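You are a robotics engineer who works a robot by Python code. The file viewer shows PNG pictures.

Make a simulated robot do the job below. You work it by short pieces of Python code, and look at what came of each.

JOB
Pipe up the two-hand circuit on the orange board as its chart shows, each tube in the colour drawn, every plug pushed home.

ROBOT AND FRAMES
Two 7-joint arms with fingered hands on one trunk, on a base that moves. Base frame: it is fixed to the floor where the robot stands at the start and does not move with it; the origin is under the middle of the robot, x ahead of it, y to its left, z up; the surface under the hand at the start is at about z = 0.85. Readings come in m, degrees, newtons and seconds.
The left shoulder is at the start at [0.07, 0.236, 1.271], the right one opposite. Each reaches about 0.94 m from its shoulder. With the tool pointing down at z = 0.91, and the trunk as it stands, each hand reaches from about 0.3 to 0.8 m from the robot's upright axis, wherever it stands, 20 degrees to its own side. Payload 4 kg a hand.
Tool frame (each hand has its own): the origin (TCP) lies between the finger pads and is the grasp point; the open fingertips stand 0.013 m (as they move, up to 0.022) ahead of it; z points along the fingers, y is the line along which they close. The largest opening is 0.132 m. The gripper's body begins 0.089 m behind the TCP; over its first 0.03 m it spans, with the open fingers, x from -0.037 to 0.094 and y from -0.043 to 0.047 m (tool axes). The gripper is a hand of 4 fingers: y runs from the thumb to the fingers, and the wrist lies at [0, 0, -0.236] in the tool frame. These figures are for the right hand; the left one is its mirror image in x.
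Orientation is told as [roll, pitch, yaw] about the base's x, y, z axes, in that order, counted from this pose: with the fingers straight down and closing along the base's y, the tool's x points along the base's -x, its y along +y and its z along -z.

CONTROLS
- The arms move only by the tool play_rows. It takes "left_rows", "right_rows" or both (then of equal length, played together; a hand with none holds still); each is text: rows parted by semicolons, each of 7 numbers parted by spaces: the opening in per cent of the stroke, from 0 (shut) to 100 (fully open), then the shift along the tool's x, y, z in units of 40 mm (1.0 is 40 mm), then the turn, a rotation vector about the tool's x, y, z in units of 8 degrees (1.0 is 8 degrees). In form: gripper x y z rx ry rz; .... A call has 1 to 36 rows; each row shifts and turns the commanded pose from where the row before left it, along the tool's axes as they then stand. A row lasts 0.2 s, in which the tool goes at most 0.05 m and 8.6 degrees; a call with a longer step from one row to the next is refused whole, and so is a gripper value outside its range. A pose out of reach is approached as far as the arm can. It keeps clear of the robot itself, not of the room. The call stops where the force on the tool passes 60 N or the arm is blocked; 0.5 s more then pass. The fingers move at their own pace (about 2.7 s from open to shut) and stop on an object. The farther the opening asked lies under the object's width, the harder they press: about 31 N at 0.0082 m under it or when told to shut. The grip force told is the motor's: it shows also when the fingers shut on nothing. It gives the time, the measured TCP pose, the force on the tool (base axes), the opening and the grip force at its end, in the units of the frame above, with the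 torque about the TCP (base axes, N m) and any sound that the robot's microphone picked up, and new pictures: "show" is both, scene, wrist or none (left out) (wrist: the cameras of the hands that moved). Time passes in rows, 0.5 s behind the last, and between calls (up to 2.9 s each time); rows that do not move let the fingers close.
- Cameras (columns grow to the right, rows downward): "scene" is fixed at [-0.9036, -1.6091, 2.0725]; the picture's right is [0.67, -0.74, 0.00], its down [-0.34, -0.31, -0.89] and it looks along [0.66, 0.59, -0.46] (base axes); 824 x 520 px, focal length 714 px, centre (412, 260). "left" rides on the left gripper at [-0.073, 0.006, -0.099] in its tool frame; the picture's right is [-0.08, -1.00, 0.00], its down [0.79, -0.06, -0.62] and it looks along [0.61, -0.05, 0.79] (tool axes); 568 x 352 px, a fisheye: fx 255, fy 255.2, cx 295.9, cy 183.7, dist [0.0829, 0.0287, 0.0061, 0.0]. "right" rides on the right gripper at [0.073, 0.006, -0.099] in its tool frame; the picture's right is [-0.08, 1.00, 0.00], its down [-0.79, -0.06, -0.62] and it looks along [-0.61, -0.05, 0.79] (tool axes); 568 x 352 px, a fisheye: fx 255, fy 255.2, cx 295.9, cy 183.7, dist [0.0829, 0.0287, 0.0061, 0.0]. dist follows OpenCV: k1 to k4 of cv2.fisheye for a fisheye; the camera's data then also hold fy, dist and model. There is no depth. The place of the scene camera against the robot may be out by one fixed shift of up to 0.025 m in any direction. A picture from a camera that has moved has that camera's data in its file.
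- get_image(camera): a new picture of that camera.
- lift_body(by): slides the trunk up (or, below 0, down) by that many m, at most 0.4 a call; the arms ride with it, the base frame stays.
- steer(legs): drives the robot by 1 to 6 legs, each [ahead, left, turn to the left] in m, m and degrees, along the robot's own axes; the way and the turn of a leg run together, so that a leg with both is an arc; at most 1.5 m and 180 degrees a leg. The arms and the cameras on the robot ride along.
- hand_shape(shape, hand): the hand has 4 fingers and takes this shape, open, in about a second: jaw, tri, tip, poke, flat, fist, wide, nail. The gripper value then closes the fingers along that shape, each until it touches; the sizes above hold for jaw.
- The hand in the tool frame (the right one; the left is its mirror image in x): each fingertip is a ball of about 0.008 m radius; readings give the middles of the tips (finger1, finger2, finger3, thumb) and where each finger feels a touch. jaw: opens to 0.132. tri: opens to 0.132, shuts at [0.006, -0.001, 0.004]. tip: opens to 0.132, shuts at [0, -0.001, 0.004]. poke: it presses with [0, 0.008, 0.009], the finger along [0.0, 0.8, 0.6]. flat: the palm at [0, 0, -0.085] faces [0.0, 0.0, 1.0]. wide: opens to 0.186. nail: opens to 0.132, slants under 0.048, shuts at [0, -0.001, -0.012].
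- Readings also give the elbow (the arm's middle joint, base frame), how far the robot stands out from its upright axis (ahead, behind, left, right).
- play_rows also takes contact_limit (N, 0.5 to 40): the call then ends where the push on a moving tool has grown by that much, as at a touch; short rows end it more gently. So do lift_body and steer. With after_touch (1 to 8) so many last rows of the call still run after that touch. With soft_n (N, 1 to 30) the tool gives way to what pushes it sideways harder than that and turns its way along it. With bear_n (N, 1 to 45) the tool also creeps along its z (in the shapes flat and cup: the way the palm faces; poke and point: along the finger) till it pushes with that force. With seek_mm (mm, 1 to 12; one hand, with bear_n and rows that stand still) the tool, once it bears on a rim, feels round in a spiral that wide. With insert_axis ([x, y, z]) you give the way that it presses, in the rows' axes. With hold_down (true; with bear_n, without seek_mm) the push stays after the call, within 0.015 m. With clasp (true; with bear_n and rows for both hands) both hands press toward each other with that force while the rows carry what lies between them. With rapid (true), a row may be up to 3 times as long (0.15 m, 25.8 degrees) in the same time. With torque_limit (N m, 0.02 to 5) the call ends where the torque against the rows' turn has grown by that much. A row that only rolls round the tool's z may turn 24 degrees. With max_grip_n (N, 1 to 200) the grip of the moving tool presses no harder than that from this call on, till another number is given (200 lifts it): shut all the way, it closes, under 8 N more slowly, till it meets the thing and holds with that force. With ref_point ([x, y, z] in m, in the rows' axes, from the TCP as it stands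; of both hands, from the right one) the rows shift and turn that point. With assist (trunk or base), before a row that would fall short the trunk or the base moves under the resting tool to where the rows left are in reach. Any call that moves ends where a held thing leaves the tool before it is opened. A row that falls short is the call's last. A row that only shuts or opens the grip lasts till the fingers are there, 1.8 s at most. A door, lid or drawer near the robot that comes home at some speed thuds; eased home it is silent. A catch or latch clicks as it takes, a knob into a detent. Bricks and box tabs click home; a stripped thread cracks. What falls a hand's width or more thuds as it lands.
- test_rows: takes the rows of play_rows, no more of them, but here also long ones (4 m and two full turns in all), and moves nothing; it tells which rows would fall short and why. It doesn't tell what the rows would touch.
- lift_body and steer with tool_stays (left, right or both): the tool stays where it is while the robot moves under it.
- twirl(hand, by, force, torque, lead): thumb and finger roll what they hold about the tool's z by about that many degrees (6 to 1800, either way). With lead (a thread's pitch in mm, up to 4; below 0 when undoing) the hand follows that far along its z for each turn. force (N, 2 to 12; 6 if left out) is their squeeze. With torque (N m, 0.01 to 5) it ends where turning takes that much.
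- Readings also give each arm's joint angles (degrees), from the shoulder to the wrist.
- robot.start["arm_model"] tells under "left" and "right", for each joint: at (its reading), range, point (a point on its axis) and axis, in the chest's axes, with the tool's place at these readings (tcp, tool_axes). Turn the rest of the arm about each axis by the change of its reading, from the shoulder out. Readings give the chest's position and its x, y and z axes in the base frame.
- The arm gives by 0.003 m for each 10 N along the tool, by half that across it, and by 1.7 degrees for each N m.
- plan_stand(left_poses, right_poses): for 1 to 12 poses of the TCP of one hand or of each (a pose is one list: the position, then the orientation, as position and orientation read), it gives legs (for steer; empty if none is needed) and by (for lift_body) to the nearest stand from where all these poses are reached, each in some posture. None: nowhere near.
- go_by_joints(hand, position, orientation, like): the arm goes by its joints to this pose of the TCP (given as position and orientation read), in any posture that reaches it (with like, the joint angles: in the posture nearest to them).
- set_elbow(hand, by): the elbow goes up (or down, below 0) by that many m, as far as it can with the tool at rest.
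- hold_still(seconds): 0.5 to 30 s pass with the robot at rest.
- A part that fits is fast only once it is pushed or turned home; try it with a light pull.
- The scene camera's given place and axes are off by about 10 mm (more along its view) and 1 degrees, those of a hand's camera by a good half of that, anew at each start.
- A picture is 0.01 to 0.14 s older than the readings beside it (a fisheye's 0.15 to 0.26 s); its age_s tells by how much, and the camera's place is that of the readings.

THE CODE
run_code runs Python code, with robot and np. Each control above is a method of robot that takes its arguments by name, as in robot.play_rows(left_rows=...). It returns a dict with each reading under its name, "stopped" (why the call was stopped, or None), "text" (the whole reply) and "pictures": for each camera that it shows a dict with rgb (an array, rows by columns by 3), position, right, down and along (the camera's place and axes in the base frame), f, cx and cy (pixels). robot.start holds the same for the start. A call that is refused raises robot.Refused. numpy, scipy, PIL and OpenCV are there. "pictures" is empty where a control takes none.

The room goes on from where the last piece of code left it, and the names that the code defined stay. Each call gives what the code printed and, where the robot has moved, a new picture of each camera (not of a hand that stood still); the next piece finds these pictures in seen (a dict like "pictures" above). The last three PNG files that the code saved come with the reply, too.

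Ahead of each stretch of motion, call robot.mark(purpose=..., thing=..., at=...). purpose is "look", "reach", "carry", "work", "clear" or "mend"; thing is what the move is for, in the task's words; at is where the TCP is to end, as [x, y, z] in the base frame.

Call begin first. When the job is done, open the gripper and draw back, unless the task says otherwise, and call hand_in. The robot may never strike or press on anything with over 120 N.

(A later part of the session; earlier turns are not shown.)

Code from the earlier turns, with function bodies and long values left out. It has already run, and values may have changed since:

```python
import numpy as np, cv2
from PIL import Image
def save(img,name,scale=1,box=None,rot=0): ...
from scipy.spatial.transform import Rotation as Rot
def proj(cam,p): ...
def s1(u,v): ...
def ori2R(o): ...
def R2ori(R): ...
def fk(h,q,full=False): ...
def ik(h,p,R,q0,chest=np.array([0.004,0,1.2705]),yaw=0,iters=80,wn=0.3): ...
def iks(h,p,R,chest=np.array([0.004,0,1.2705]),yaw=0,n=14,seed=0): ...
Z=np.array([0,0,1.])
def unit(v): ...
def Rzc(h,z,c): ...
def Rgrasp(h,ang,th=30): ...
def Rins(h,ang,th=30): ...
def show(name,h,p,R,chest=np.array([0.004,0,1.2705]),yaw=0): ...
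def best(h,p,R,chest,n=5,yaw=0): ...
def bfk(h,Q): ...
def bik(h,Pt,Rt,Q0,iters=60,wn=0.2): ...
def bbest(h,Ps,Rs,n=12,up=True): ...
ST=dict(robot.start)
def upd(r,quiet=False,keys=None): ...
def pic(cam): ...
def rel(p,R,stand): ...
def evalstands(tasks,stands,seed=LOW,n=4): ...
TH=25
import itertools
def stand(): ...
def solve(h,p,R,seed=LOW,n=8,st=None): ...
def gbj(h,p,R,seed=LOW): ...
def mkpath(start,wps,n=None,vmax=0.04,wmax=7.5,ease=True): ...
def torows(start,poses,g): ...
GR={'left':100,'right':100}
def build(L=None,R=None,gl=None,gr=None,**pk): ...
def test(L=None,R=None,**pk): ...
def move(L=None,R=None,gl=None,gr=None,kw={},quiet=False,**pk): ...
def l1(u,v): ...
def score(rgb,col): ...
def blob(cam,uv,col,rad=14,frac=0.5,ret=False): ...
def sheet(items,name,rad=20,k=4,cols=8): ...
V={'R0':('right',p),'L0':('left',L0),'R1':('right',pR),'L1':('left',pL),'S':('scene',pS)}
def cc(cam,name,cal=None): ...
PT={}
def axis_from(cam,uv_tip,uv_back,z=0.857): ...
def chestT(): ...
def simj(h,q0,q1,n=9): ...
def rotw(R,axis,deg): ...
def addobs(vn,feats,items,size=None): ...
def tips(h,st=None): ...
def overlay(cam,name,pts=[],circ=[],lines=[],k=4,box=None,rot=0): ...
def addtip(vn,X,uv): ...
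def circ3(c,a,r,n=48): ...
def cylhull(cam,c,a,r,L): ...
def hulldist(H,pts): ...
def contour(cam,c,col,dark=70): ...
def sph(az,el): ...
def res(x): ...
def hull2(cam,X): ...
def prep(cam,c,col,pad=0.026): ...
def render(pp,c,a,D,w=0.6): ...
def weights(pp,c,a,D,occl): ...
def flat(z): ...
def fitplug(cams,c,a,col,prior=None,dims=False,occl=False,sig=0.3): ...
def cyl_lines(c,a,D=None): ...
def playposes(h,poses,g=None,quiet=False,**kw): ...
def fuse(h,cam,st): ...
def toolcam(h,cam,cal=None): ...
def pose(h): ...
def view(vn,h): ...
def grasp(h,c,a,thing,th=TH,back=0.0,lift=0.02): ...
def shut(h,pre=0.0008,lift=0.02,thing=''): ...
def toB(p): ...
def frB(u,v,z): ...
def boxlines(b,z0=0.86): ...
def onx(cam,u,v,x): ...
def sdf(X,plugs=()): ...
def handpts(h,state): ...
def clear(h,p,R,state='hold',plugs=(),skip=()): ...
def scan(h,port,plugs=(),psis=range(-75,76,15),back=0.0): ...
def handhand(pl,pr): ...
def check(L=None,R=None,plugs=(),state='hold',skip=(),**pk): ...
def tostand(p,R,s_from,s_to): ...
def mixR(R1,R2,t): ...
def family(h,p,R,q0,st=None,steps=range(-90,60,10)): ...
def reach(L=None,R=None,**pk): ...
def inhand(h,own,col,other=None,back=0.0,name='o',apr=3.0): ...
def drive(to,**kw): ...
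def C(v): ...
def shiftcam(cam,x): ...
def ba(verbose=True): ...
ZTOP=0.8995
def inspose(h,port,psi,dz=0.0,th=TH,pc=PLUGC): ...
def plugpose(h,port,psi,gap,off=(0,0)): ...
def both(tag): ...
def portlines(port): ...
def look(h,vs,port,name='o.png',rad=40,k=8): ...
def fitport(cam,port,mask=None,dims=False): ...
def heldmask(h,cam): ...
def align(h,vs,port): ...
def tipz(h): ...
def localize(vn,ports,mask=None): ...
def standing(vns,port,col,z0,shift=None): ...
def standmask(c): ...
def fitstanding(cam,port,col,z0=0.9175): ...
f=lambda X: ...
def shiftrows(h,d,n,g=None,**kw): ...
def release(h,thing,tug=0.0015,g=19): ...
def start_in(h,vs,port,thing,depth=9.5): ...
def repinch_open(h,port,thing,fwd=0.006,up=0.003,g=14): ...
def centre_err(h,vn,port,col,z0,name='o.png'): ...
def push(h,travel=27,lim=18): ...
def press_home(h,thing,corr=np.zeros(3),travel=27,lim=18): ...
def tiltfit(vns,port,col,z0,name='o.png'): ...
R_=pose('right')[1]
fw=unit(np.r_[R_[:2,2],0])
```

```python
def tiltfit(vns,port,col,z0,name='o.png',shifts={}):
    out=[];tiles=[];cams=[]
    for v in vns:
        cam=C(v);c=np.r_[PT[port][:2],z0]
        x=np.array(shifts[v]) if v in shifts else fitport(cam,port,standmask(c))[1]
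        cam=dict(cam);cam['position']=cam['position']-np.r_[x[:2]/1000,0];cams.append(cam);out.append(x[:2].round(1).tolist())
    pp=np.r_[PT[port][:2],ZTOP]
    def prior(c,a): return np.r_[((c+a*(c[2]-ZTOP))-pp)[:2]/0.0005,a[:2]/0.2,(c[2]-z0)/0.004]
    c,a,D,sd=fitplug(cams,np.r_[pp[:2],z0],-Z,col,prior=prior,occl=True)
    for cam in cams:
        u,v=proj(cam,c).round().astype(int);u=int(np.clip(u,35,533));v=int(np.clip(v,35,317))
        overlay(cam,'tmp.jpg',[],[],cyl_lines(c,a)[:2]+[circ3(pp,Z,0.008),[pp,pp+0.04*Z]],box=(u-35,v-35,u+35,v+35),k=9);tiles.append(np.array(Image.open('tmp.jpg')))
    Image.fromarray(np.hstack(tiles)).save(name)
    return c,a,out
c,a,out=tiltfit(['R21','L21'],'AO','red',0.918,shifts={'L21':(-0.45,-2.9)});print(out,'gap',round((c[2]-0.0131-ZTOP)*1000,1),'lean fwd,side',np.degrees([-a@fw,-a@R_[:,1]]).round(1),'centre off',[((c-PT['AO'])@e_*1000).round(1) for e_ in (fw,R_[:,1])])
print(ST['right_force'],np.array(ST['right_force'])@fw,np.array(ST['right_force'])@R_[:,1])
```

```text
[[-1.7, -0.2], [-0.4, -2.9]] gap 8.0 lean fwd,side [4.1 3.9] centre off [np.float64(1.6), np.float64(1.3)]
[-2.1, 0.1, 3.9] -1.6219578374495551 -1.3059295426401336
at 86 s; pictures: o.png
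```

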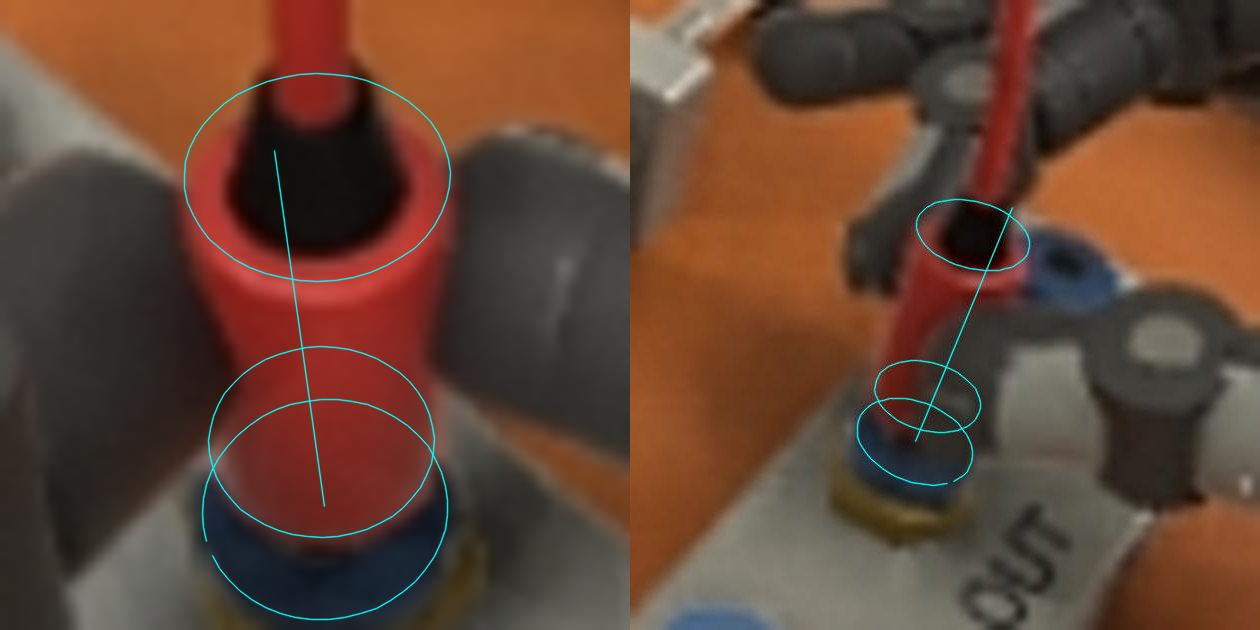

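```python
def straighten(h,a,port,extra=np.zeros(3)):
    p0,R0_=pose(h);ax=np.cross(a,-Z);Rd=Rot.from_rotvec(ax).as_matrix();piv=np.r_[PT[port][:2],ZTOP]
    return piv+Rd@(p0-piv)+extra,Rd@R0_
tg=straighten('right',a,'AO',-0.0008*fw);print((tg[0]-pose('right')[0])*1000)
robot.mark(purpose='work',thing='red plug into the AND OUT port',at=(tg[0]-0.008*Z).tolist())
r=playposes('right',mkpath(pose('right'),[tg],n=2,ease=False))
pa=pose('right')[0].copy();tot=0
for i in range(9):
    r=shiftrows('right',-0.003*Z-0.0004*fw,2,quiet=True);tot+=3;F=np.array(ST['right_force']);dp=(np.array(ST['right_position'])-pa)*1000
    print(tot,'d fwd,side,z',np.round([dp@fw,dp@R_[:,1],dp[2]],1),'F',np.round([F@fw,F@R_[:,1],F[2]],1),r.get('heard'),ST['right_orientation'])
    if F[2]>19.5:break
vs=both('22')
save(V['L22'][1]['rgb'],'o2.png',8,(335,50,425,130));save(V['R22'][1]['rgb'],'o.png',6,(230,120,350,220))
```

```text
[-2.9015 -0.3946 -0.2305]
t 86.8 stopped None
  right [0.8002, 0.1859, 0.9234] [9.8, 69.2, -133.9] F [0.1, -0.4, 1.6] T [0.01, 0.02, -0.01] w 0.0079 g 30.4 q [11, -8, -12, 66, -26, -12, 75]
   {'right_touch': [None, [-0.0007, 0.0077, 0.005], None, [0.0, -0.0061, 0.0031]], "right joints allow a turn about the tool's z of": [0.0, -360.0]}
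3 d fwd,side,z [-0.1  0.  -0.5] F [0.8 0.5 7.2] None [9.9, 69.4, -133.6]
6 d fwd,side,z [ 0.1  0.2 -1.5] F [-0.1 -1.4  9.5] None [10.3, 69.5, -133.3]
9 d fwd,side,z [ 1.5 -1.3 -2.3] F [ 0.2 -0.7 12.1] None [10.6, 69.9, -133.2]
12 d fwd,side,z [ 0.1 -1.5 -6. ] F [ 2.   0.1 11.2] snap [10.5, 69.8, -133.3]
15 d fwd,side,z [ 0.2 -1.4 -6.3] F [ 2.1 -0.4 15.3] None [10.6, 69.9, -132.9]
18 d fwd,side,z [-0.2 -0.8 -6.2] F [ 3.3 -1.3 19.6] None [10.9, 70.3, -132.6]
at 90 s; pictures: scene, right, o2.png, o.png
```

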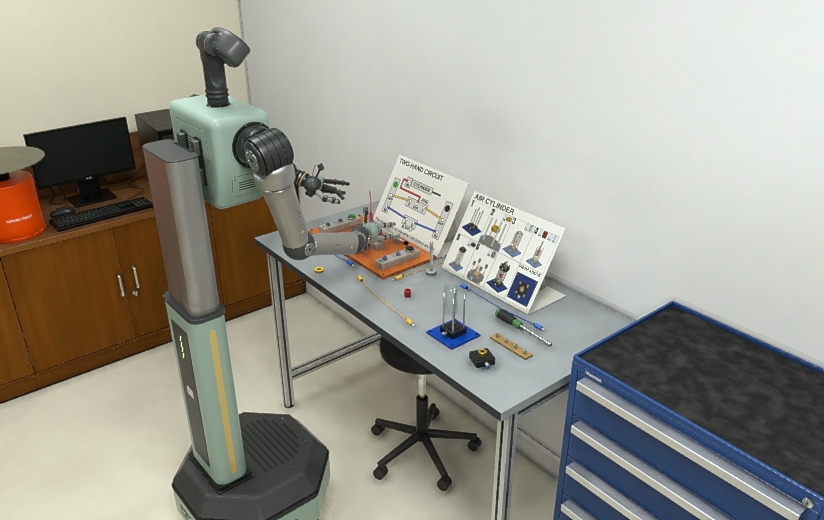

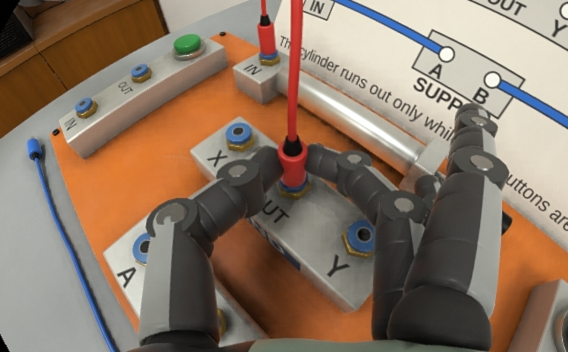

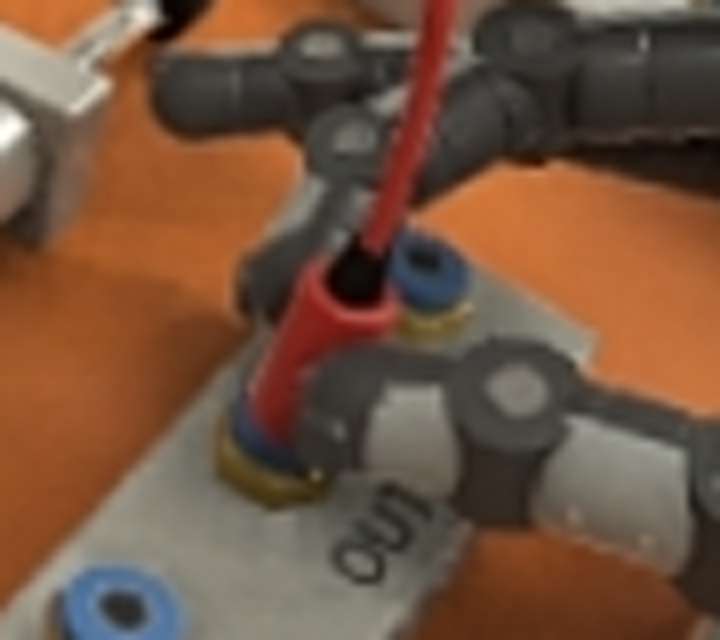

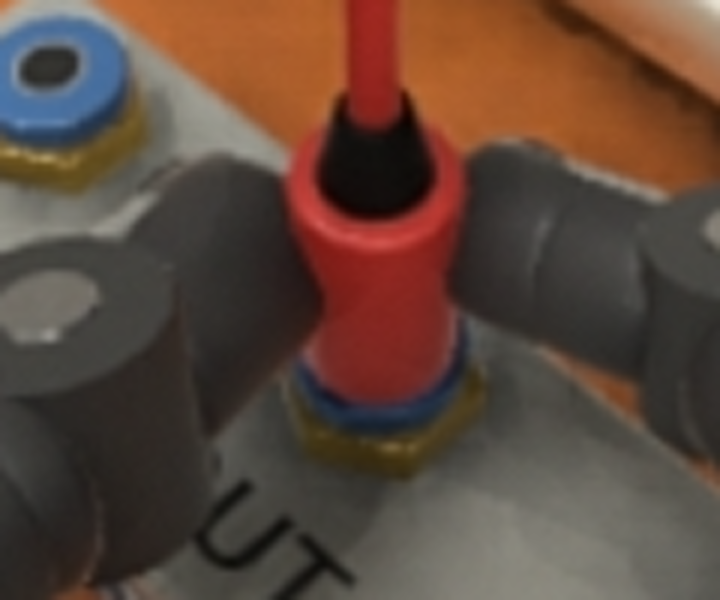

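```python
zh=ST['right_position'][2]
robot.mark(purpose='work',thing='light pull on the red plug in the AND OUT port',at=(pose('right')[0]+0.001*Z).tolist())
r=shiftrows('right',0.0155*Z+0.002*fw,4);print('rose',(ST['right_position'][2]-zh)*1000)
vs=both('23')
Image.fromarray(np.hstack([cv2.resize(V[v][1]['rgb'][65:120,355:400],None,fx=10,fy=10,interpolation=cv2.INTER_CUBIC) for v in('L22','L23')])).save('o.png')
```

```text
t 91.4 stopped None
  right [0.7995, 0.1868, 0.918] [9.4, 69.0, -134.1] F [0.8, 3.0, -0.3] T [0.0, 0.02, 0.0] w 0.0078 g 31.2 q [11, -8, -12, 64, -27, -12, 75]
   {'right_touch': [None, [-0.0002, 0.0078, 0.0052], None, [0.0002, -0.0059, 0.0025]], "right joints allow a turn about the tool's z of": [0.0, -360.0]}
rose 0.8000000000000229
at 91 s; pictures: scene, o.png
```

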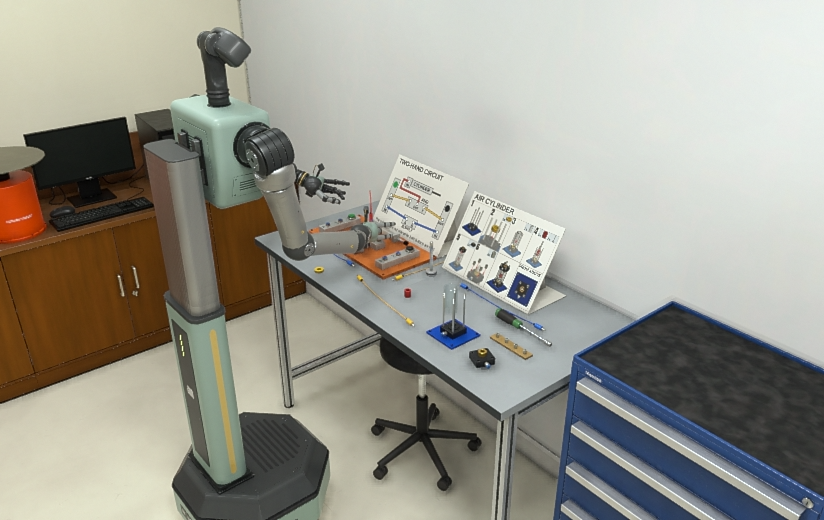

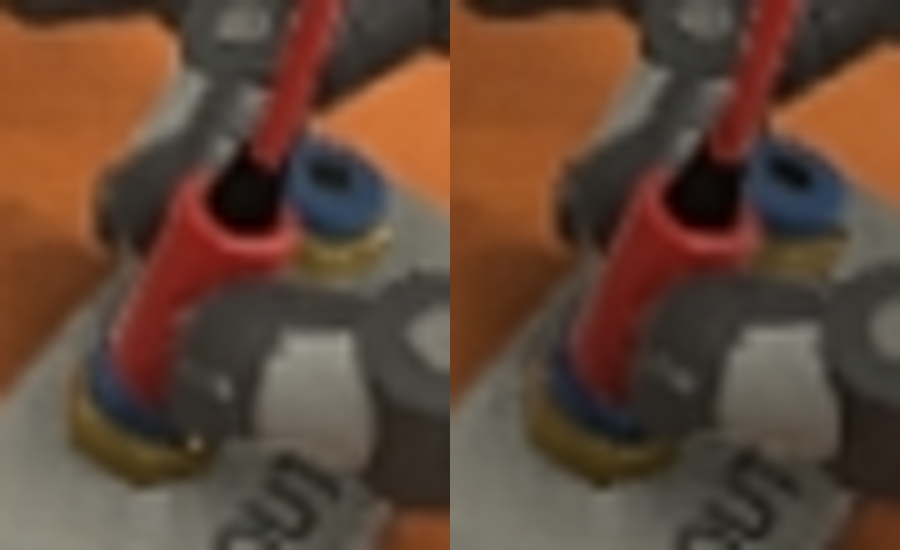

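```python
r=shiftrows('right',0.0022*Z+0.0015*fw,2)
release('right','red plug in the AND OUT port',tug=0,g=17)
DONE=['CY','AO']
tasks=[('right',PT['yAR']+[0,0,0.008],Rgrasp('right',-106.7,TH)),('left',[0.538,-0.052,0.865],Rgrasp('left',66,TH)),('right',PT['yAR']+[0,0,0.05],Rgrasp('right',-106.7,TH)),('left',[0.538,-0.052,0.91],Rgrasp('left',66,TH))]
stands=list(itertools.product([-0.09,-0.04,0.01],[-0.06,0.02,0.1,0.18],[-40,-32,-24,-16,-8],[1.44]))
sc,Q=evalstands(tasks,stands)
for i in np.argsort(-sc.min(1))[:14]: print(stands[i],sc[i].round(),Q[i,:2].round().astype(int).tolist())
Rg=Rgrasp('right',-106.7,TH);print(clear('right',PT['yAR']+[0,0,0.008],Rg,'open')[:3])
```

```text
t 91.9 stopped None
  right [0.7996, 0.1868, 0.9182] [9.3, 68.9, -134.3] F [0.3, 2.0, 1.0] T [0.02, 0.03, -0.02] w 0.0078 g 30.9 q [11, -8, -12, 65, -26, -12, 75]
   {'right_touch': [None, [-0.0003, 0.0078, 0.0047], None, [0.0001, -0.0056, 0.0034]], "right joints allow a turn about the tool's z of": [0.0, -360.0]}
t 93.8 stopped None
  right [0.8014, 0.1857, 0.9211] [9.6, 69.1, -134.0] F [-0.6, -0.8, 0.2] T [0.03, -0.02, -0.01] w 0.0209 g 0.0 q [11, -8, -12, 65, -27, -12, 75]
   {'left_mean force': [0.04, 0.12, -0.07], 'right_mean force': [-0.28, 0.19, -2.1], "right joints allow a turn about the tool's z of": [0.0, -360.0]}
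(-0.09, 0.02, -16, 1.44) [16. 16. 20. 19.] [[49, -7, -38, 24, -11, -81, 40], [44, -7, -42, 35, -15, -85, 41]]
(-0.09, -0.06, -8, 1.44) [21. 19. 15. 21.] [[40, -2, -34, 41, -19, -91, 53], [41, -4, -45, 42, -17, -85, 37]]
(-0.04, 0.1, -24, 1.44) [20. 17. 23. 15.] [[47, -3, -41, 31, -22, -81, 44], [38, -6, -41, 43, -11, -92, 45]]
(-0.04, 0.02, -16, 1.44) [23. 20. 14. 14.] [[37, 2, -35, 49, -31, -92, 57], [34, -3, -44, 53, -11, -94, 40]]
(-0.04, -0.06, -16, 1.44) [18. 19. 13. 11.] [[36, -5, -40, 48, -17, -95, 52], [26, 7, -36, 68, -25, -96, 46]]
(0.01, 0.18, -32, 1.44) [21. 15. 24. 11.] [[47, -2, -43, 31, -23, -77, 39], [39, -8, -38, 41, -19, -94, 60]]
(-0.04, 0.02, -8, 1.44) [18. 10. 11. 13.] [[29, 9, -25, 61, -29, -97, 55], [40, -13, -49, 38, -13, -87, 41]]
(-0.04, 0.02, -24, 1.44) [15. 17. 17. 10.] [[42, -8, -43, 36, -11, -87, 40], [28, 5, -34, 63, -22, -98, 49]]
(0.01, 0.1, -16, 1.44) [20. 10. 13. 12.] [[27, 11, -26, 64, -33, -95, 52], [37, -13, -49, 43, -10, -93, 46]]
(0.01, 0.1, -24, 1.44) [25. 17. 17.  9.] [[36, 4, -36, 53, -34, -90, 54], [32, -4, -41, 55, -18, -98, 54]]
(0.01, 0.02, -16, 1.44) [16. 16. 10.  9.] [[26, 6, -32, 66, -27, -99, 53], [28, -1, -44, 64, -18, -99, 49]]
(-0.04, -0.06, -8, 1.44) [16. 23.  9. 15.] [[29, 3, -31, 59, -24, -99, 58], [33, 0, -44, 57, -27, -92, 48]]
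(0.01, 0.02, -8, 1.44) [14. 15.  7. 12.] [[18, 13, -29, 77, -5, -101, 37], [32, -8, -53, 55, -7, -95, 39]]
(-0.04, -0.06, -24, 1.44) [ 7. 16. 11.  9.] [[42, -16, -47, 32, -10, -87, 45], [20, 14, -37, 77, 10, -99, 20]]
[(25.2, 'glass', 'sp-1'), (70.4, 'rods', 'sp-1'), (71.3, 'rcyl', 'cam')]
at 94 s; pictures: scene, right
```

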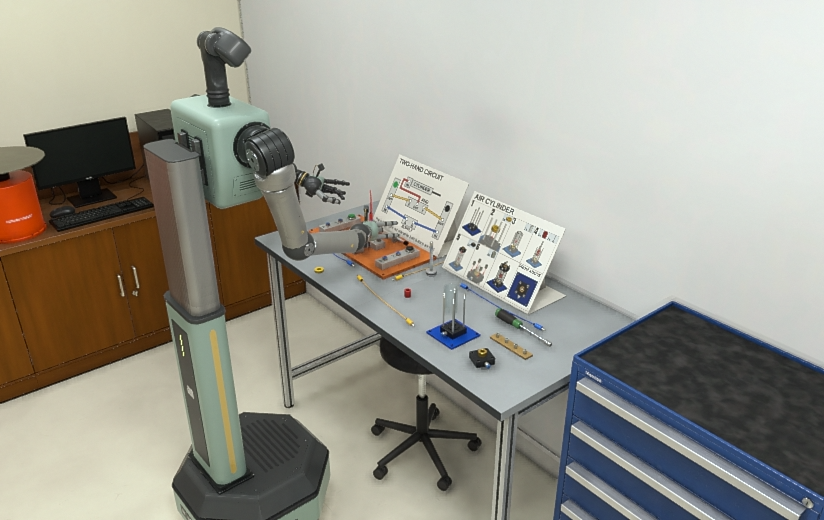

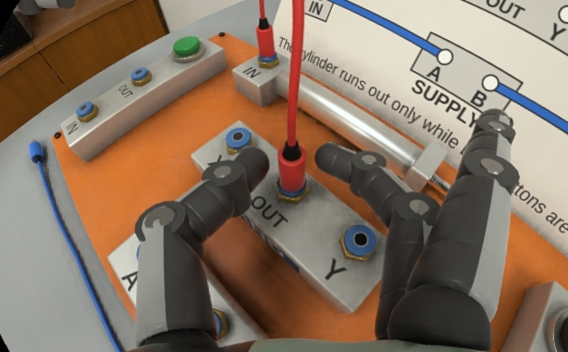

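```python
def fwdtilt(R,heading,deg): return rotw(R,[-np.sin(np.radians(heading)),np.cos(np.radians(heading)),0],-deg)
SY=(-0.03,0.10,-24)
T=lambda p,R: tostand(p,R,stand(),SY)
RgR=Rgrasp('right',-106.7,TH);RgL=Rgrasp('left',66,TH);pyL=np.array([0.538,-0.052,0.857])
tR=T(PT['yAR']+[-0.02,0.02,0.19],fwdtilt(Rgrasp('right',-106.7,15),-17,32))
tL=T(pyL+[0.0,0.07,0.19],fwdtilt(Rgrasp('left',66,0),-24,35))
print(tR[0],tL[0])
p0,R0_=pose('right')
Rw=[(p0-0.028*R0_[:,2]+0.012*Z,R0_),(frB(-0.09,-0.09,1.02),mixR(R0_,tR[1],0.35)),tR];Lw=[tL]
check(Lw,Rw,plugs=DONE,state='open',skip=['AO','PAO'])
print(reach(R=Rw+[T(PT['yAR']+[0,0,0.045],RgR),T(PT['yAR']+[0,0,0.005],RgR)]))
print(reach(L=Lw+[T(pyL+[0,0,0.045],RgL),T(pyL+[0,0,0.005],RgL)]))
```

```text
[ 0.7315 -0.0474  1.0474] [0.7161 0.2617 1.047 ]
0 d 0.181 el [87, 84] (154, 'th', 'th') [(81.5, 'green', 'sp-1'), (13.4, 'TAO', 'mid')]
1 d 0.184 el [81, 83] (159, 'th', 'th') [(89.3, 'green', 'sp-1'), (34.7, 'TAO', 'mid')]
2 d 0.190 el [76, 78] (165, 'th', 'th') [(98.6, 'green', 'sp-1'), (59.4, 'TAO', 'mid')]
3 d 0.197 el [71, 72] (172, 'th', 'th') [(105.0, 'TCY', 'sp+1'), (84.1, 'B', 'th')]
4 d 0.205 el [65, 65] (179, 'th', 'th') [(105.6, 'TCY', 'sp+1'), (102.6, 'B', 'th')]
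5 d 0.212 el [60, 58] (166, 'cam', 'cam') [(108.4, 'TCY', 'sp+1'), (114.9, 'B', 'th')]
6 d 0.220 el [54, 52] (148, 'cam', 'cam') [(110.7, 'TCY', 'sp-1'), (126.9, 'B', 'th')]
7 d 0.229 el [49, 45] (132, 'cam', 'cam') [(114.7, 'TCY', 'sp-1'), (127.6, 'kIN', 'th')]
8 d 0.240 el [44, 38] (118, 'cam', 'cam') [(117.5, 'TAO', 'mid'), (122.4, 'kIN', 'th')]
9 d 0.253 el [38, 31] (108, 'cam', 'cam') [(115.1, 'TAO', 'mid'), (119.7, 'kIN', 'th')]
10 d 0.267 el [33, 25] (100, 'cam', 'cam') [(113.9, 'TAO', 'mid'), (120.5, 'kIN', 'th')]
11 d 0.283 el [28, 18] (98, 'cam', 'cam') [(113.7, 'TAO', 'mid'), (123.1, 'kIN', 'th')]
12 d 0.301 el [22, 11] (101, 'cam', 'cam') [(114.7, 'TAO', 'mid'), (116.1, 'piston', 'mid')]
13 d 0.311 el [20, 8] (105, 'cam', 'cam') [(115.6, 'TAO', 'mid'), (105.1, 'piston', 'mid')]
every row is in reach
every row is in reach
left hand would fall short: row 17, 18 (row 17: the arm would meet the robot's body; short by 0.02 m and 2.0 degrees; the last pose is in reach with the trunk moved by -0.05 m; with assist the robot looks for a place from which the rows are in reach)
at 94 s; pictures: scene
```

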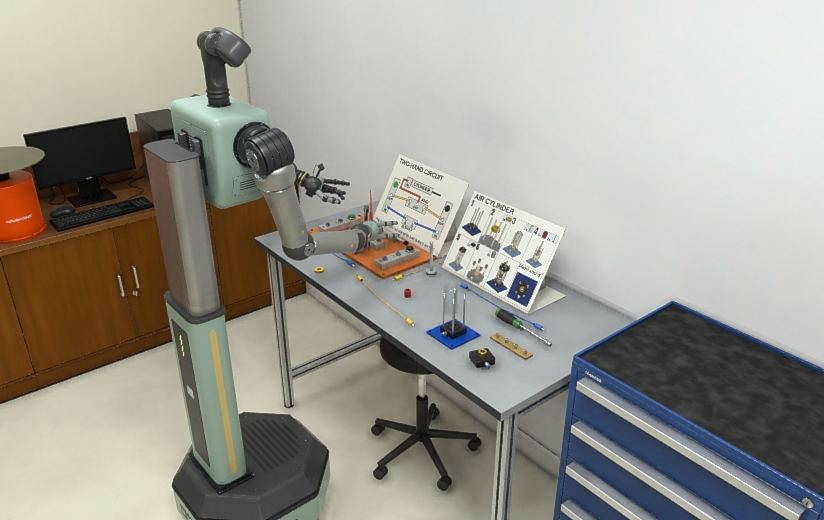

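```python
def seq_test(steps):
    """steps: list of (Lwps or None, Rwps or None); tested as one long call of coarse rows"""
    cur={h:pose(h) for h in('left','right')};P_={'left':[],'right':[]}
    for Lw_,Rw_ in steps:
        W={'left':Lw_ or [cur['left']],'right':Rw_ or [cur['right']]}
        N=max(len(mkpath(cur[h],W[h],ease=False)) for h in W);N=max(1,int(np.ceil(N/2)))
        for h in W: P_[h]+=mkpath(cur[h],W[h],n=N,ease=False);cur[h]=W[h][-1]
        print('step ends at row',len(P_['left']),end='; ')
    t=robot.test_rows(**{h+'_rows':torows(pose(h),P_[h],GR[h]) for h in P_})['text'];print([l for l in t.split('\n') if 'fingertips' not in l])
dragR=(np.array([0.385,-0.325,0.905]),fwdtilt(Rgrasp('right',-116,5),-24,22))
seq_test([(Lw,Rw),(None,[T(PT['yAR']+[0,0,0.045],RgR),T(PT['yAR']+[0,0,0.005],RgR)]),(None,[T(*dragR)]),([T(pyL+[0,0,0.045],RgL),T(pyL+[0,0,0.005],RgL)],None)])
```

```text
step ends at row 7; step ends at row 10; step ends at row 13; step ends at row 17; ['every row is in reach']
at 94 s; pictures: scene
```

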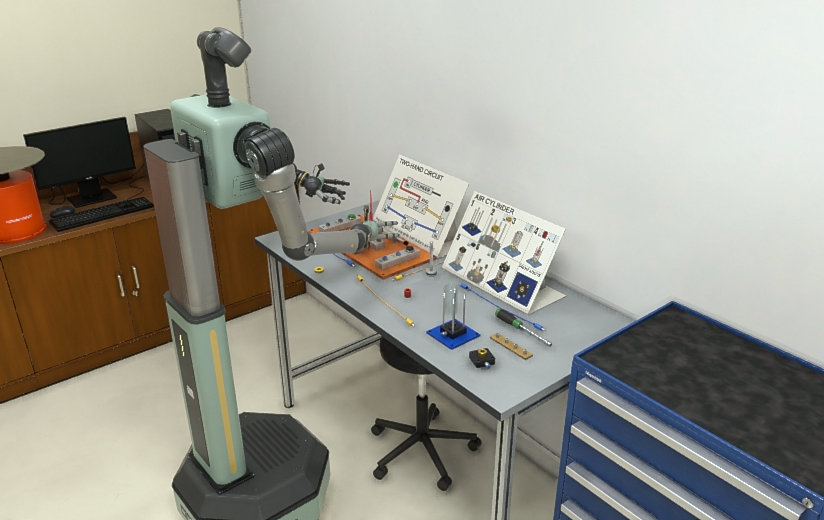

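```python
robot.mark(purpose='clear',thing='red tube',at=tR[0].tolist())
move(Lw,Rw,gl=20,gr=20)
vs=both('24')
robot.mark(purpose='reach',thing='right plug of the front yellow tube',at=PT['yAR'].tolist())
drive(SY)
Rw=[(PT['yAR']+[-0.008,0.005,0.11],fwdtilt(RgR,-17,10)),(PT['yAR']+[0,0,0.047],RgR)]
rows,G,paths=build(None,Rw);print(min(clear('right',*p_,'open')[0] for p_ in paths['right']));t=reach(R=Rw);print(t)
if t.startswith('every'):
    move(R=Rw)
    cam=view('R25','right')
    c,a,D,sd=fitplug([cam],PT['yAR'],sph(np.radians(-106.7),0),'yellow',prior=flat(0.857));print(c,np.degrees(np.arctan2(a[1],a[0])),PT['yAR'])
    overlay(cam,'o.png',[c],[(t,0.008) for t in cam['ft']@cam['tool'][1].T+cam['tool'][0]],cyl_lines(c,a),box=(200,50,380,200),k=5)
save(V['L24'][1]['rgb'],'o2.png',2)
```

```text
t 97.8 stopped None
  left [0.7165, 0.2609, 1.0449] [35.1, -0.1, -97.4] F [-0.1, 0.2, 0.4] T [-0.02, 0.0, 0.02] w 0.0251 g 0.1 q [47, 38, -60, 115, -84, -61, 146]
  right [0.7298, -0.0454, 1.0474] [32.7, -12.8, -98.4] F [1.4, 0.3, 0.2] T [-0.01, 0.02, -0.03] w 0.0239 g 0.0 q [22, 14, -26, 105, -42, -94, 64]
   {"left joints allow a turn about the tool's z of": [350.0, -30.0], "right joints allow a turn about the tool's z of": [190.0, -260.0]}
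   err left [ 0.4 -0.8 -2.1] mm 0.2 deg
   err right [-1.7  2.   0. ] mm 0.2 deg
leg [ -0.15   -0.125 -16.4  ]
t 100.0 stopped None
  left [0.5404, 0.019, 1.0446] [35.1, 0.0, -113.4] F [0.1, -1.3, -0.4] T [0.01, 0.02, 0.01] w 0.0251 g 0.2 q [47, 38, -60, 115, -84, -61, 146]
  right [0.4693, -0.2795, 1.0465] [32.8, -12.7, -114.5] F [0.1, 0.2, 0.5] T [0.03, -0.02, 0.01] w 0.0239 g 0.0 q [22, 14, -26, 105, -42, -94, 64]
(-0.0296, 0.1033, -23.6, 1.441)
(25.2, 'glass', 'sp-1')
every row is in reach
t 102.4 stopped None
  right [0.4863, -0.3051, 0.9062] [0.1, -25.0, -106.8] F [0.1, 0.5, -0.7] T [0.0, 0.02, -0.01] w 0.0239 g 0.1 q [41, 2, -33, 50, -35, -93, 52]
   {"right joints allow a turn about the tool's z of": [210.0, -270.0]}
   err right [ 0.8 -2.2  1.8] mm 0.1 deg
[ 0.4854 -0.3023  0.8571] -107.0326075030445 [ 0.4855 -0.3029  0.8574]
at 102 s; pictures: scene, right, left, o.png, o2.png
```

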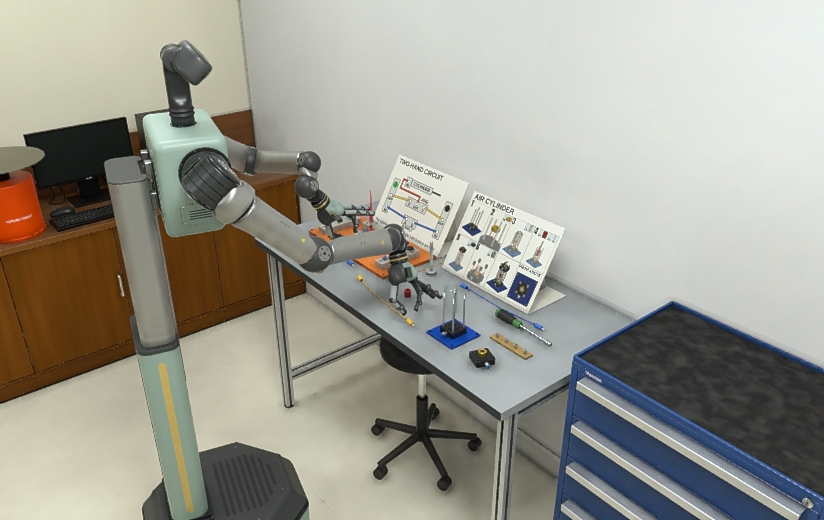

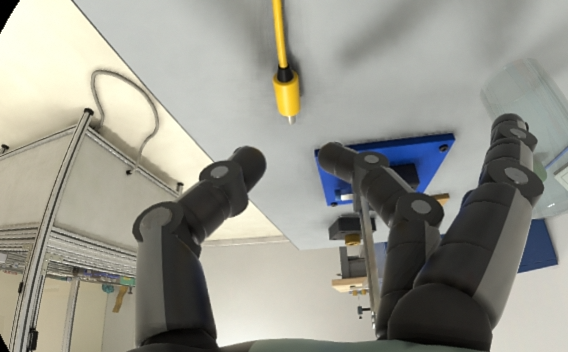

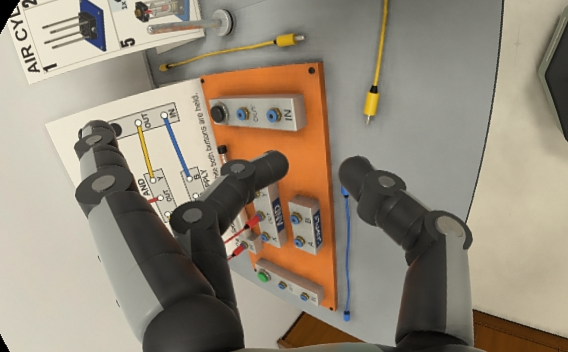

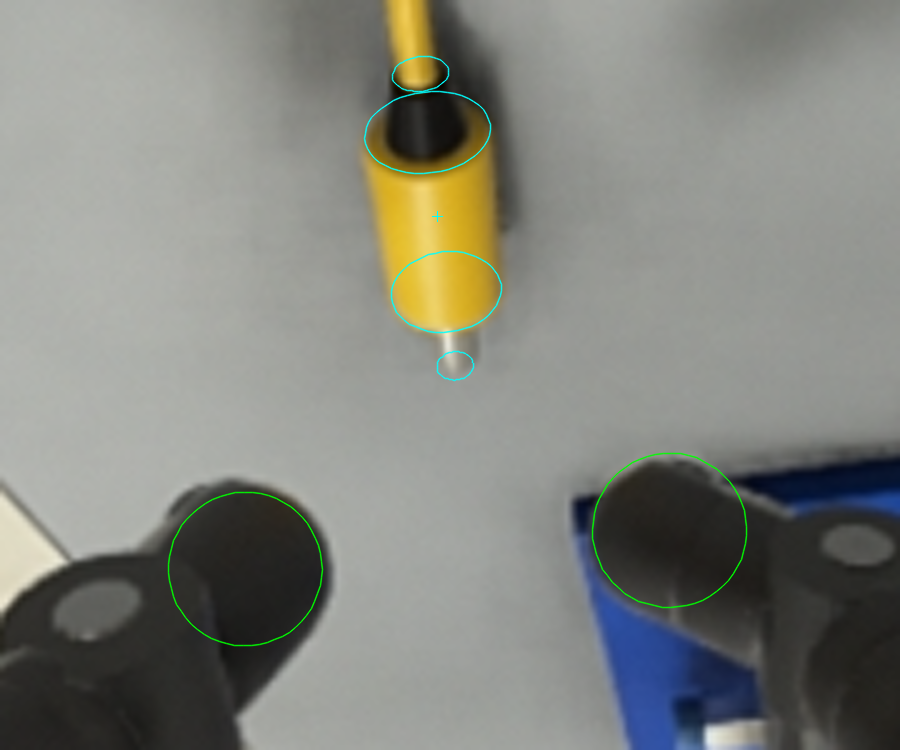

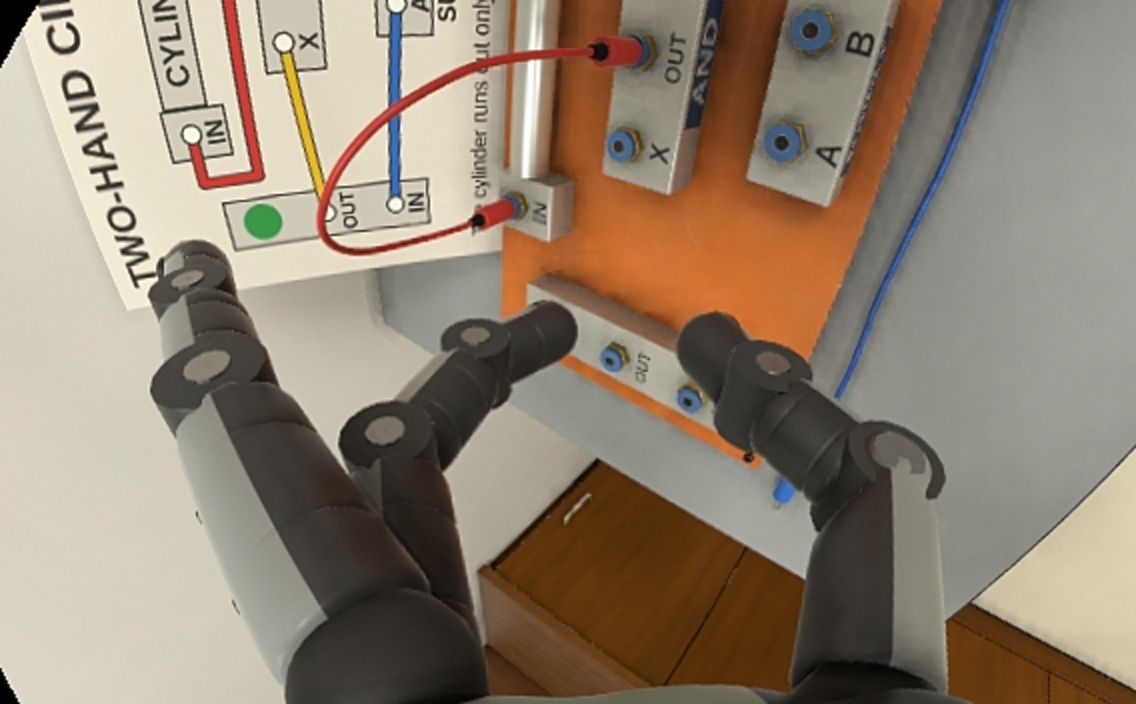

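```python
view('L25','left')
def pick(h,c,a,col,thing,tag,back=0.002,th=TH):
    r,tcp,Rg_=grasp(h,c,a,thing,back=back,th=th)
    cam=view(tag,h)
    c2,a2,D,sd=fitplug([cam],c,a,col,prior=flat(0.857),occl=True)
    pt,Rt=cam['tool'];e=Rt.T@(c2-pt);print('plug in tool',e,Rt.T@a2,'touch',r.get(h+'_touch'))
    tch=r.get(h+'_touch') or [None]*4
    ok=r['stopped'] and abs(e[1]+0.0025)<0.0035 and abs(pose(h)[0][2]-0.8655)<0.003
    if ok:
        shut(h,thing=thing);cam=view(tag+'b',h)
    else: print('NOT SHUT')
    overlay(cam,'o.png',[],[(t,0.008) for t in tips(h)],box=(210,90,390,220),k=5)
    return ok
pick('right',c,a,'yellow','right plug of the front yellow tube','R26')
```

```text
t 105.4 stopped stopped in row 8 (right hand): the force on the tool changed by as much as was asked; the commanded pose now lies on the row's line, as far along as the tool got
  right [0.4888, -0.2965, 0.8653] [-0.1, -25.1, -106.7] F [1.1, 0.4, 0.4] T [0.02, 0.06, -0.02] w 0.0249 g 0.1 q [43, 0, -40, 40, -29, -85, 51]
   {'right_touch': [None, None, None, [0.0062, -0.025, 0.0144]], "right joints allow a turn about the tool's z of": [200.0, -250.0], 'stopped in row 8 (right hand)': "the force on the tool changed by as much as was asked; the commanded pose now lies on the row's line, as far along as the tool got"}
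plug in tool [-0.0034 -0.001   0.0103] [-0.9057  0.0013  0.4238] touch [None, None, None, [0.0062, -0.025, 0.0144]]
t 108.0 stopped None
  right [0.4883, -0.2968, 0.8653] [0.2, -25.1, -107.0] F [0.7, -0.9, 3.1] T [-0.02, -0.11, 0.02] w 0.0073 g 30.9 q [43, 0, -40, 40, -29, -85, 51]
   {'left_mean force': [-0.23, 0.15, -0.18], 'right_mean force': [-0.84, -0.41, 2.94], 'right_touch': [[0.0266, 0.0888, 0.0049], [0.0003, 0.0045, 0.0067], None, [0.0009, -0.0076, 0.0053]], "right joints allow a turn about the tool's z of": [200.0, -250.0]}
t 109.3 stopped None
  right [0.4886, -0.2974, 0.8843] [-0.1, -25.1, -106.8] F [-0.1, -0.6, -0.6] T [0.02, -0.04, -0.01] w 0.0064 g 14.4 q [42, 1, -37, 45, -32, -89, 52]
   {'right_touch': [None, [0.0006, 0.0036, 0.0064], None, [0.0012, -0.01, 0.0067]], "right joints allow a turn about the tool's z of": [200.0, -260.0]}
[[0.023, 0.0818, 0.003], [0.0004, 0.0085, 0.0061], [-0.0228, 0.0762, 0.0037], [0.0004, -0.015, 0.0032]]
at 109 s; pictures: scene, right, o.png
```

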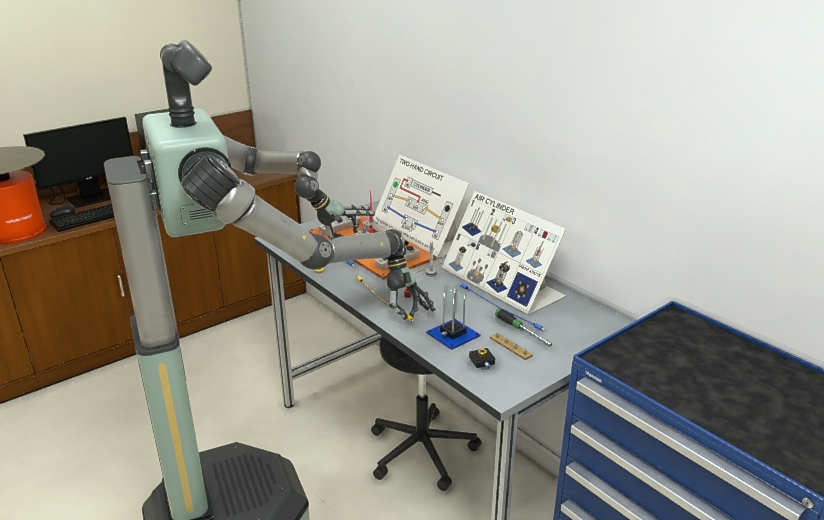

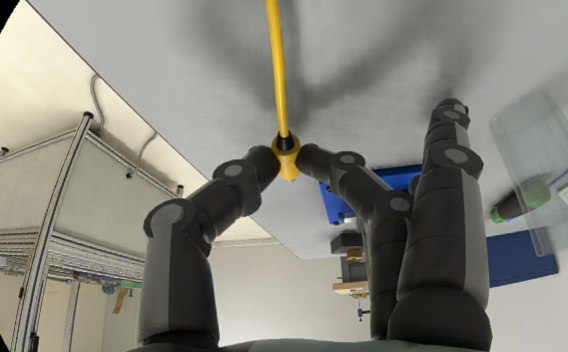

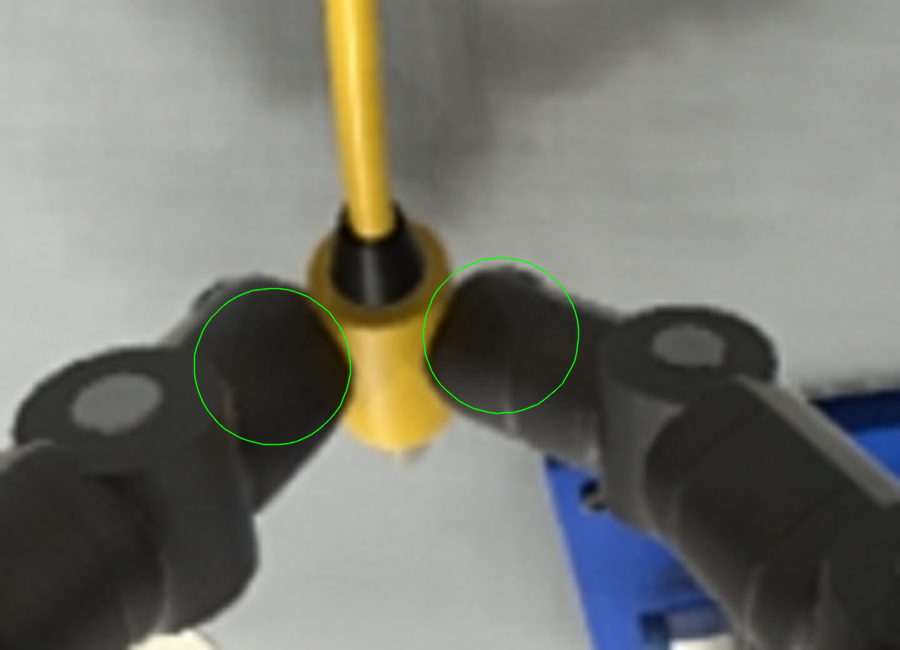

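```python
dragR=(np.array([0.387,-0.335,0.900]),fwdtilt(Rgrasp('right',-115,8),-25,18))
pyL=np.array([0.532,-0.04,0.857]);RgL=Rgrasp('left',67,TH)
Rw=[dragR];Lw=[(pyL+[0,0.01,0.125],fwdtilt(RgL,-23,14)),(pyL+[0,0,0.06],RgL)]
check(Lw,Rw,plugs=DONE,state='open',n=10)
print(reach(Lw+[(pyL+[0,0,0.005],RgL)],Rw))
```

```text
0 d 0.360 el [18, 0] (109, 'cam', 'body') [(189.2, 'K', 'mid'), (29.0, 'glass', 'sp-1')]
1 d 0.354 el [16, 2] (92, 'cam', 'body') [(185.5, 'K', 'mid'), (39.5, 'glass', 'sp+1')]
2 d 0.348 el [13, 4] (80, 'cam', 'body') [(179.4, 'K', 'mid'), (47.1, 'glass', 'sp+1')]
3 d 0.342 el [9, 6] (74, 'cam', 'body') [(171.6, 'K', 'mid'), (46.4, 'rods', 'sp-1')]
4 d 0.337 el [6, 7] (76, 'cam', 'body') [(160.9, 'board', 'mid'), (40.8, 'rods', 'sp-1')]
5 d 0.334 el [2, 9] (86, 'cam', 'body') [(147.7, 'board', 'mid'), (37.3, 'rods', 'sp-1')]
6 d 0.333 el [0, 11] (79, 'cam', 'cam') [(134.2, 'board', 'mid'), (36.2, 'rods', 'sp-1')]
7 d 0.331 el [0, 13] (77, 'cam', 'cam') [(111.3, 'rcyl', 'sp+1'), (37.6, 'rods', 'sp-1')]
8 d 0.332 el [0, 15] (83, 'cam', 'cam') [(82.4, 'rcyl', 'sp+1'), (41.5, 'rods', 'sp-1')]
9 d 0.334 el [0, 16] (90, 'cam', 'cam') [(67.6, 'board', 'sp-1'), (44.4, 'rods', 'sp-1')]
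left hand would fall short: row 4 (row 4: joint 5, 7 at its end (1 is at the shoulder); short by 0.007 m and 3.0 degrees; the last pose is in reach with the trunk moved by -0.05 m; with assist the robot looks for a place from which the rows are in reach)
left hand would fall short: row 3, 4 (row 3: joint 5, 7 at its end (1 is at the shoulder); short by 0.009 m and 4.0 degrees; the last pose is in reach with the trunk moved by -0.1 m; with assist the robot looks for a place from which the rows are in reach)
at 109 s; pictures: scene
```

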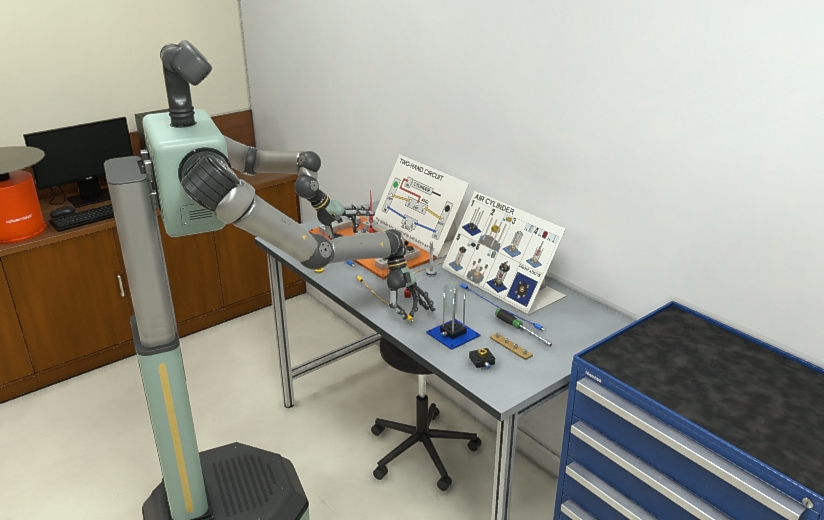

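```python
for w1 in ([(pyL+[0,0.03,0.15],fwdtilt(RgL,-23,35)),(pyL+[0,0.005,0.09],fwdtilt(RgL,-23,18))],[(pyL+[0,0.02,0.12],fwdtilt(RgL,-23,30))],[(pyL+[0,0.02,0.10],fwdtilt(RgL,-23,35))]):
    Lw=w1+[(pyL+[0,0,0.055],RgL)]
    print(reach(Lw,Rw,n=12));print('   ',reach(Lw+[(pyL+[0,0,0.005],RgL)],Rw,n=14))
```

```text
left hand would fall short: row 3, 4, 5 (row 3: joint 5, 7 at its end (1 is at the shoulder); short by 0.01 m and 5.0 degrees; the last pose is in reach with the trunk moved by -0.05 m; with assist the robot looks for a place from which the rows are in reach)
    left hand would fall short: row 3, 4, 5 (row 3: joint 5, 7 at its end (1 is at the shoulder); short by 0.01 m and 5.0 degrees; the last pose is in reach with the trunk moved by -0.1 m; with assist the robot looks for a place from which the rows are in reach)
left hand would fall short: row 3, 4, 5, 6 (row 3: joint 5, 7 at its end (1 is at the shoulder); short by 0.011 m and 4.0 degrees; the last pose is in reach with the trunk moved by -0.05 m; with assist the robot looks for a place from which the rows are in reach)
    left hand would fall short: row 3, 4, 5, 6 (row 3: joint 5, 7 at its end (1 is at the shoulder); short by 0.008 m and 3.0 degrees; the last pose is in reach with the trunk moved by -0.1 m; with assist the robot looks for a place from which the rows are in reach)
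left hand would fall short: row 3, 4, 5 (row 3: joint 5, 7 at its end (1 is at the shoulder); short by 0.011 m and 3.0 degrees; the last pose is in reach with the trunk moved by -0.05 m; with assist the robot looks for a place from which the rows are in reach)
    left hand would fall short: row 3, 4, 5 (row 3: joint 5, 7 at its end (1 is at the shoulder); short by 0.011 m and 3.0 degrees; the last pose is in reach with the trunk moved by -0.1 m; with assist the robot looks for a place from which the rows are in reach)
at 109 s; pictures: scene
```

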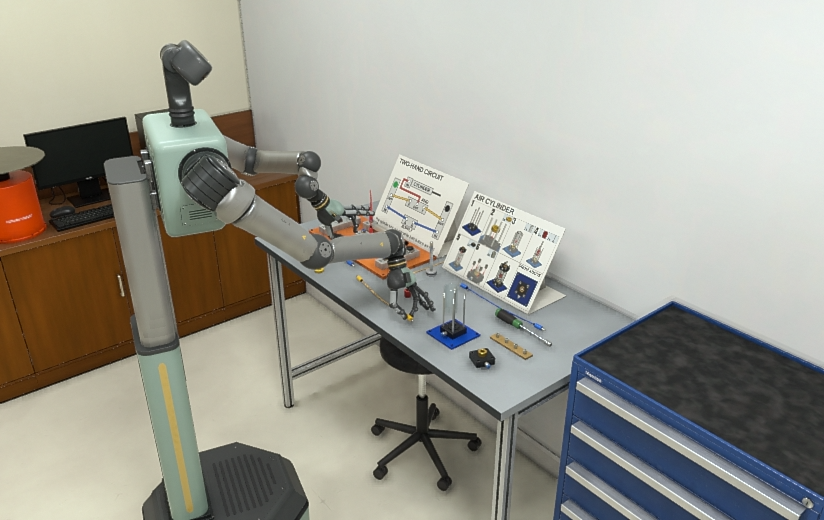

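```python
print(ST['left_joint angles'])
cands={'now':pose('left'),'low':(pyL+[0,0.03,0.11],fwdtilt(Rgrasp('left',66,5),-24,38)),'w':(pyL+[0,0.02,0.10],fwdtilt(RgL,-23,35)),'pre':(pyL+[0,0,0.055],RgL)}
for nm,w in cands.items():
    print(nm)
    for q,m,e in family('left',*w,[35,10,-30,80,-40,-80,90],steps=range(-100,30,15)): print('  ',q.round(),round(m),e.round(3))
```

```text
[46.8, 38.0, -59.6, 115.0, -83.6, -61.4, 146.0]
now
   [  78.   40. -100.  115.  -64.  -49.  157.] 15 [ 0.346  0.434 -0.064]
   [ 66.  41. -85. 114. -71. -53. 152.] 13 [ 0.327  0.439 -0.11 ]
   [ 55.  40. -70. 114. -77. -58. 147.] 7 [ 0.306  0.435 -0.156]
   [ 43.  36. -55. 113. -83. -63. 141.] 1 [ 0.283  0.42  -0.201]
   [ 33.  30. -40. 112. -91. -69. 136.] -7 [ 0.258  0.391 -0.246]
   [  25.   20.  -25.  110. -100.  -76.  130.] -16 [ 0.232  0.341 -0.287]
   [  8.   9. -10. 116. -58. -86.  71.] 26 [ 0.147  0.285 -0.335]
   [  15.   -7.    5.  109. -111.  -95.  104.] -27 [ 0.187  0.195 -0.324]
   [  17.  -21.   20.  107. -122. -105.   96.] -38 [ 0.191  0.119 -0.304]
low
   [  66.   30. -100.  103.  -57.  -62.  151.] 21 [ 0.353  0.384 -0.131]
   [ 54.  33. -85. 103. -55. -67. 137.] 29 [ 0.318  0.399 -0.177]
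   [ 41.  34. -70. 104. -46. -73. 116.] 38 [ 0.274  0.405 -0.223]
   [ 19.  28. -55. 107.  14. -77.  46.] 37 [ 0.185  0.377 -0.295]
   [  6.   8. -40. 103.  55. -68. -14.] 29 [ 0.127  0.264 -0.342]
   [ -1.  -9. -25. 103.  57. -58. -37.] 14 [ 0.092  0.169 -0.341]
   [ -4. -26. -10. 104.  51. -49. -54.] -3 [ 0.077  0.076 -0.309]
   [ -3. -43.   5. 105.  43. -41. -68.] -20 [ 0.085  0.002 -0.258]
   [  2. -55.  20. 105.  36. -37. -78.] -32 [ 0.104 -0.042 -0.208]
w
   [  65.    5. -100.   76.  -96.  -59.  184.] -12 [ 0.381  0.237 -0.15 ]
   [  56.    6.  -85.   72. -105.  -72.  182.] -21 [ 0.358  0.24  -0.19 ]
   [  48.    3.  -70.   66. -119.  -86.  185.] -35 [ 0.333  0.223 -0.224]
   [  33.   13.  -55.   86.  -58. -100.  115.] 15 [ 0.267  0.289 -0.279]
   [  30.    2.  -40.   75.  -97. -111.  141.] -13 [ 0.261  0.228 -0.289]
   [  25.   -6.  -25.   70. -111. -125.  144.] -27 [ 0.24   0.184 -0.297]
   [  23.  -15.  -10.   66. -119. -139.  140.] -35 [ 0.224  0.142 -0.296]
   [  5. -47.   5.  87.  57. -11. -66.] -24 [ 0.118 -0.017 -0.234]
   [  8. -57.  20.  88.  46.  -4. -74.] -34 [ 0.125 -0.049 -0.193]
pre
   [  67.  -15. -100.   19.  -83.  -24.  130.] 1 [ 0.365  0.114 -0.133]
   [ 64. -14. -85.  18. -84. -39. 125.] 0 [ 0.365  0.123 -0.138]
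   [ 62. -12. -70.  19. -83. -54. 121.] 1 [ 0.366  0.136 -0.148]
   [ 58. -10. -55.  22. -82. -70. 116.] 2 [ 0.361  0.15  -0.164]
   [ 52.  -9. -40.  28. -79. -85. 109.] 5 [ 0.35   0.163 -0.189]
at 109 s; pictures: none, as the robot has not moved
```

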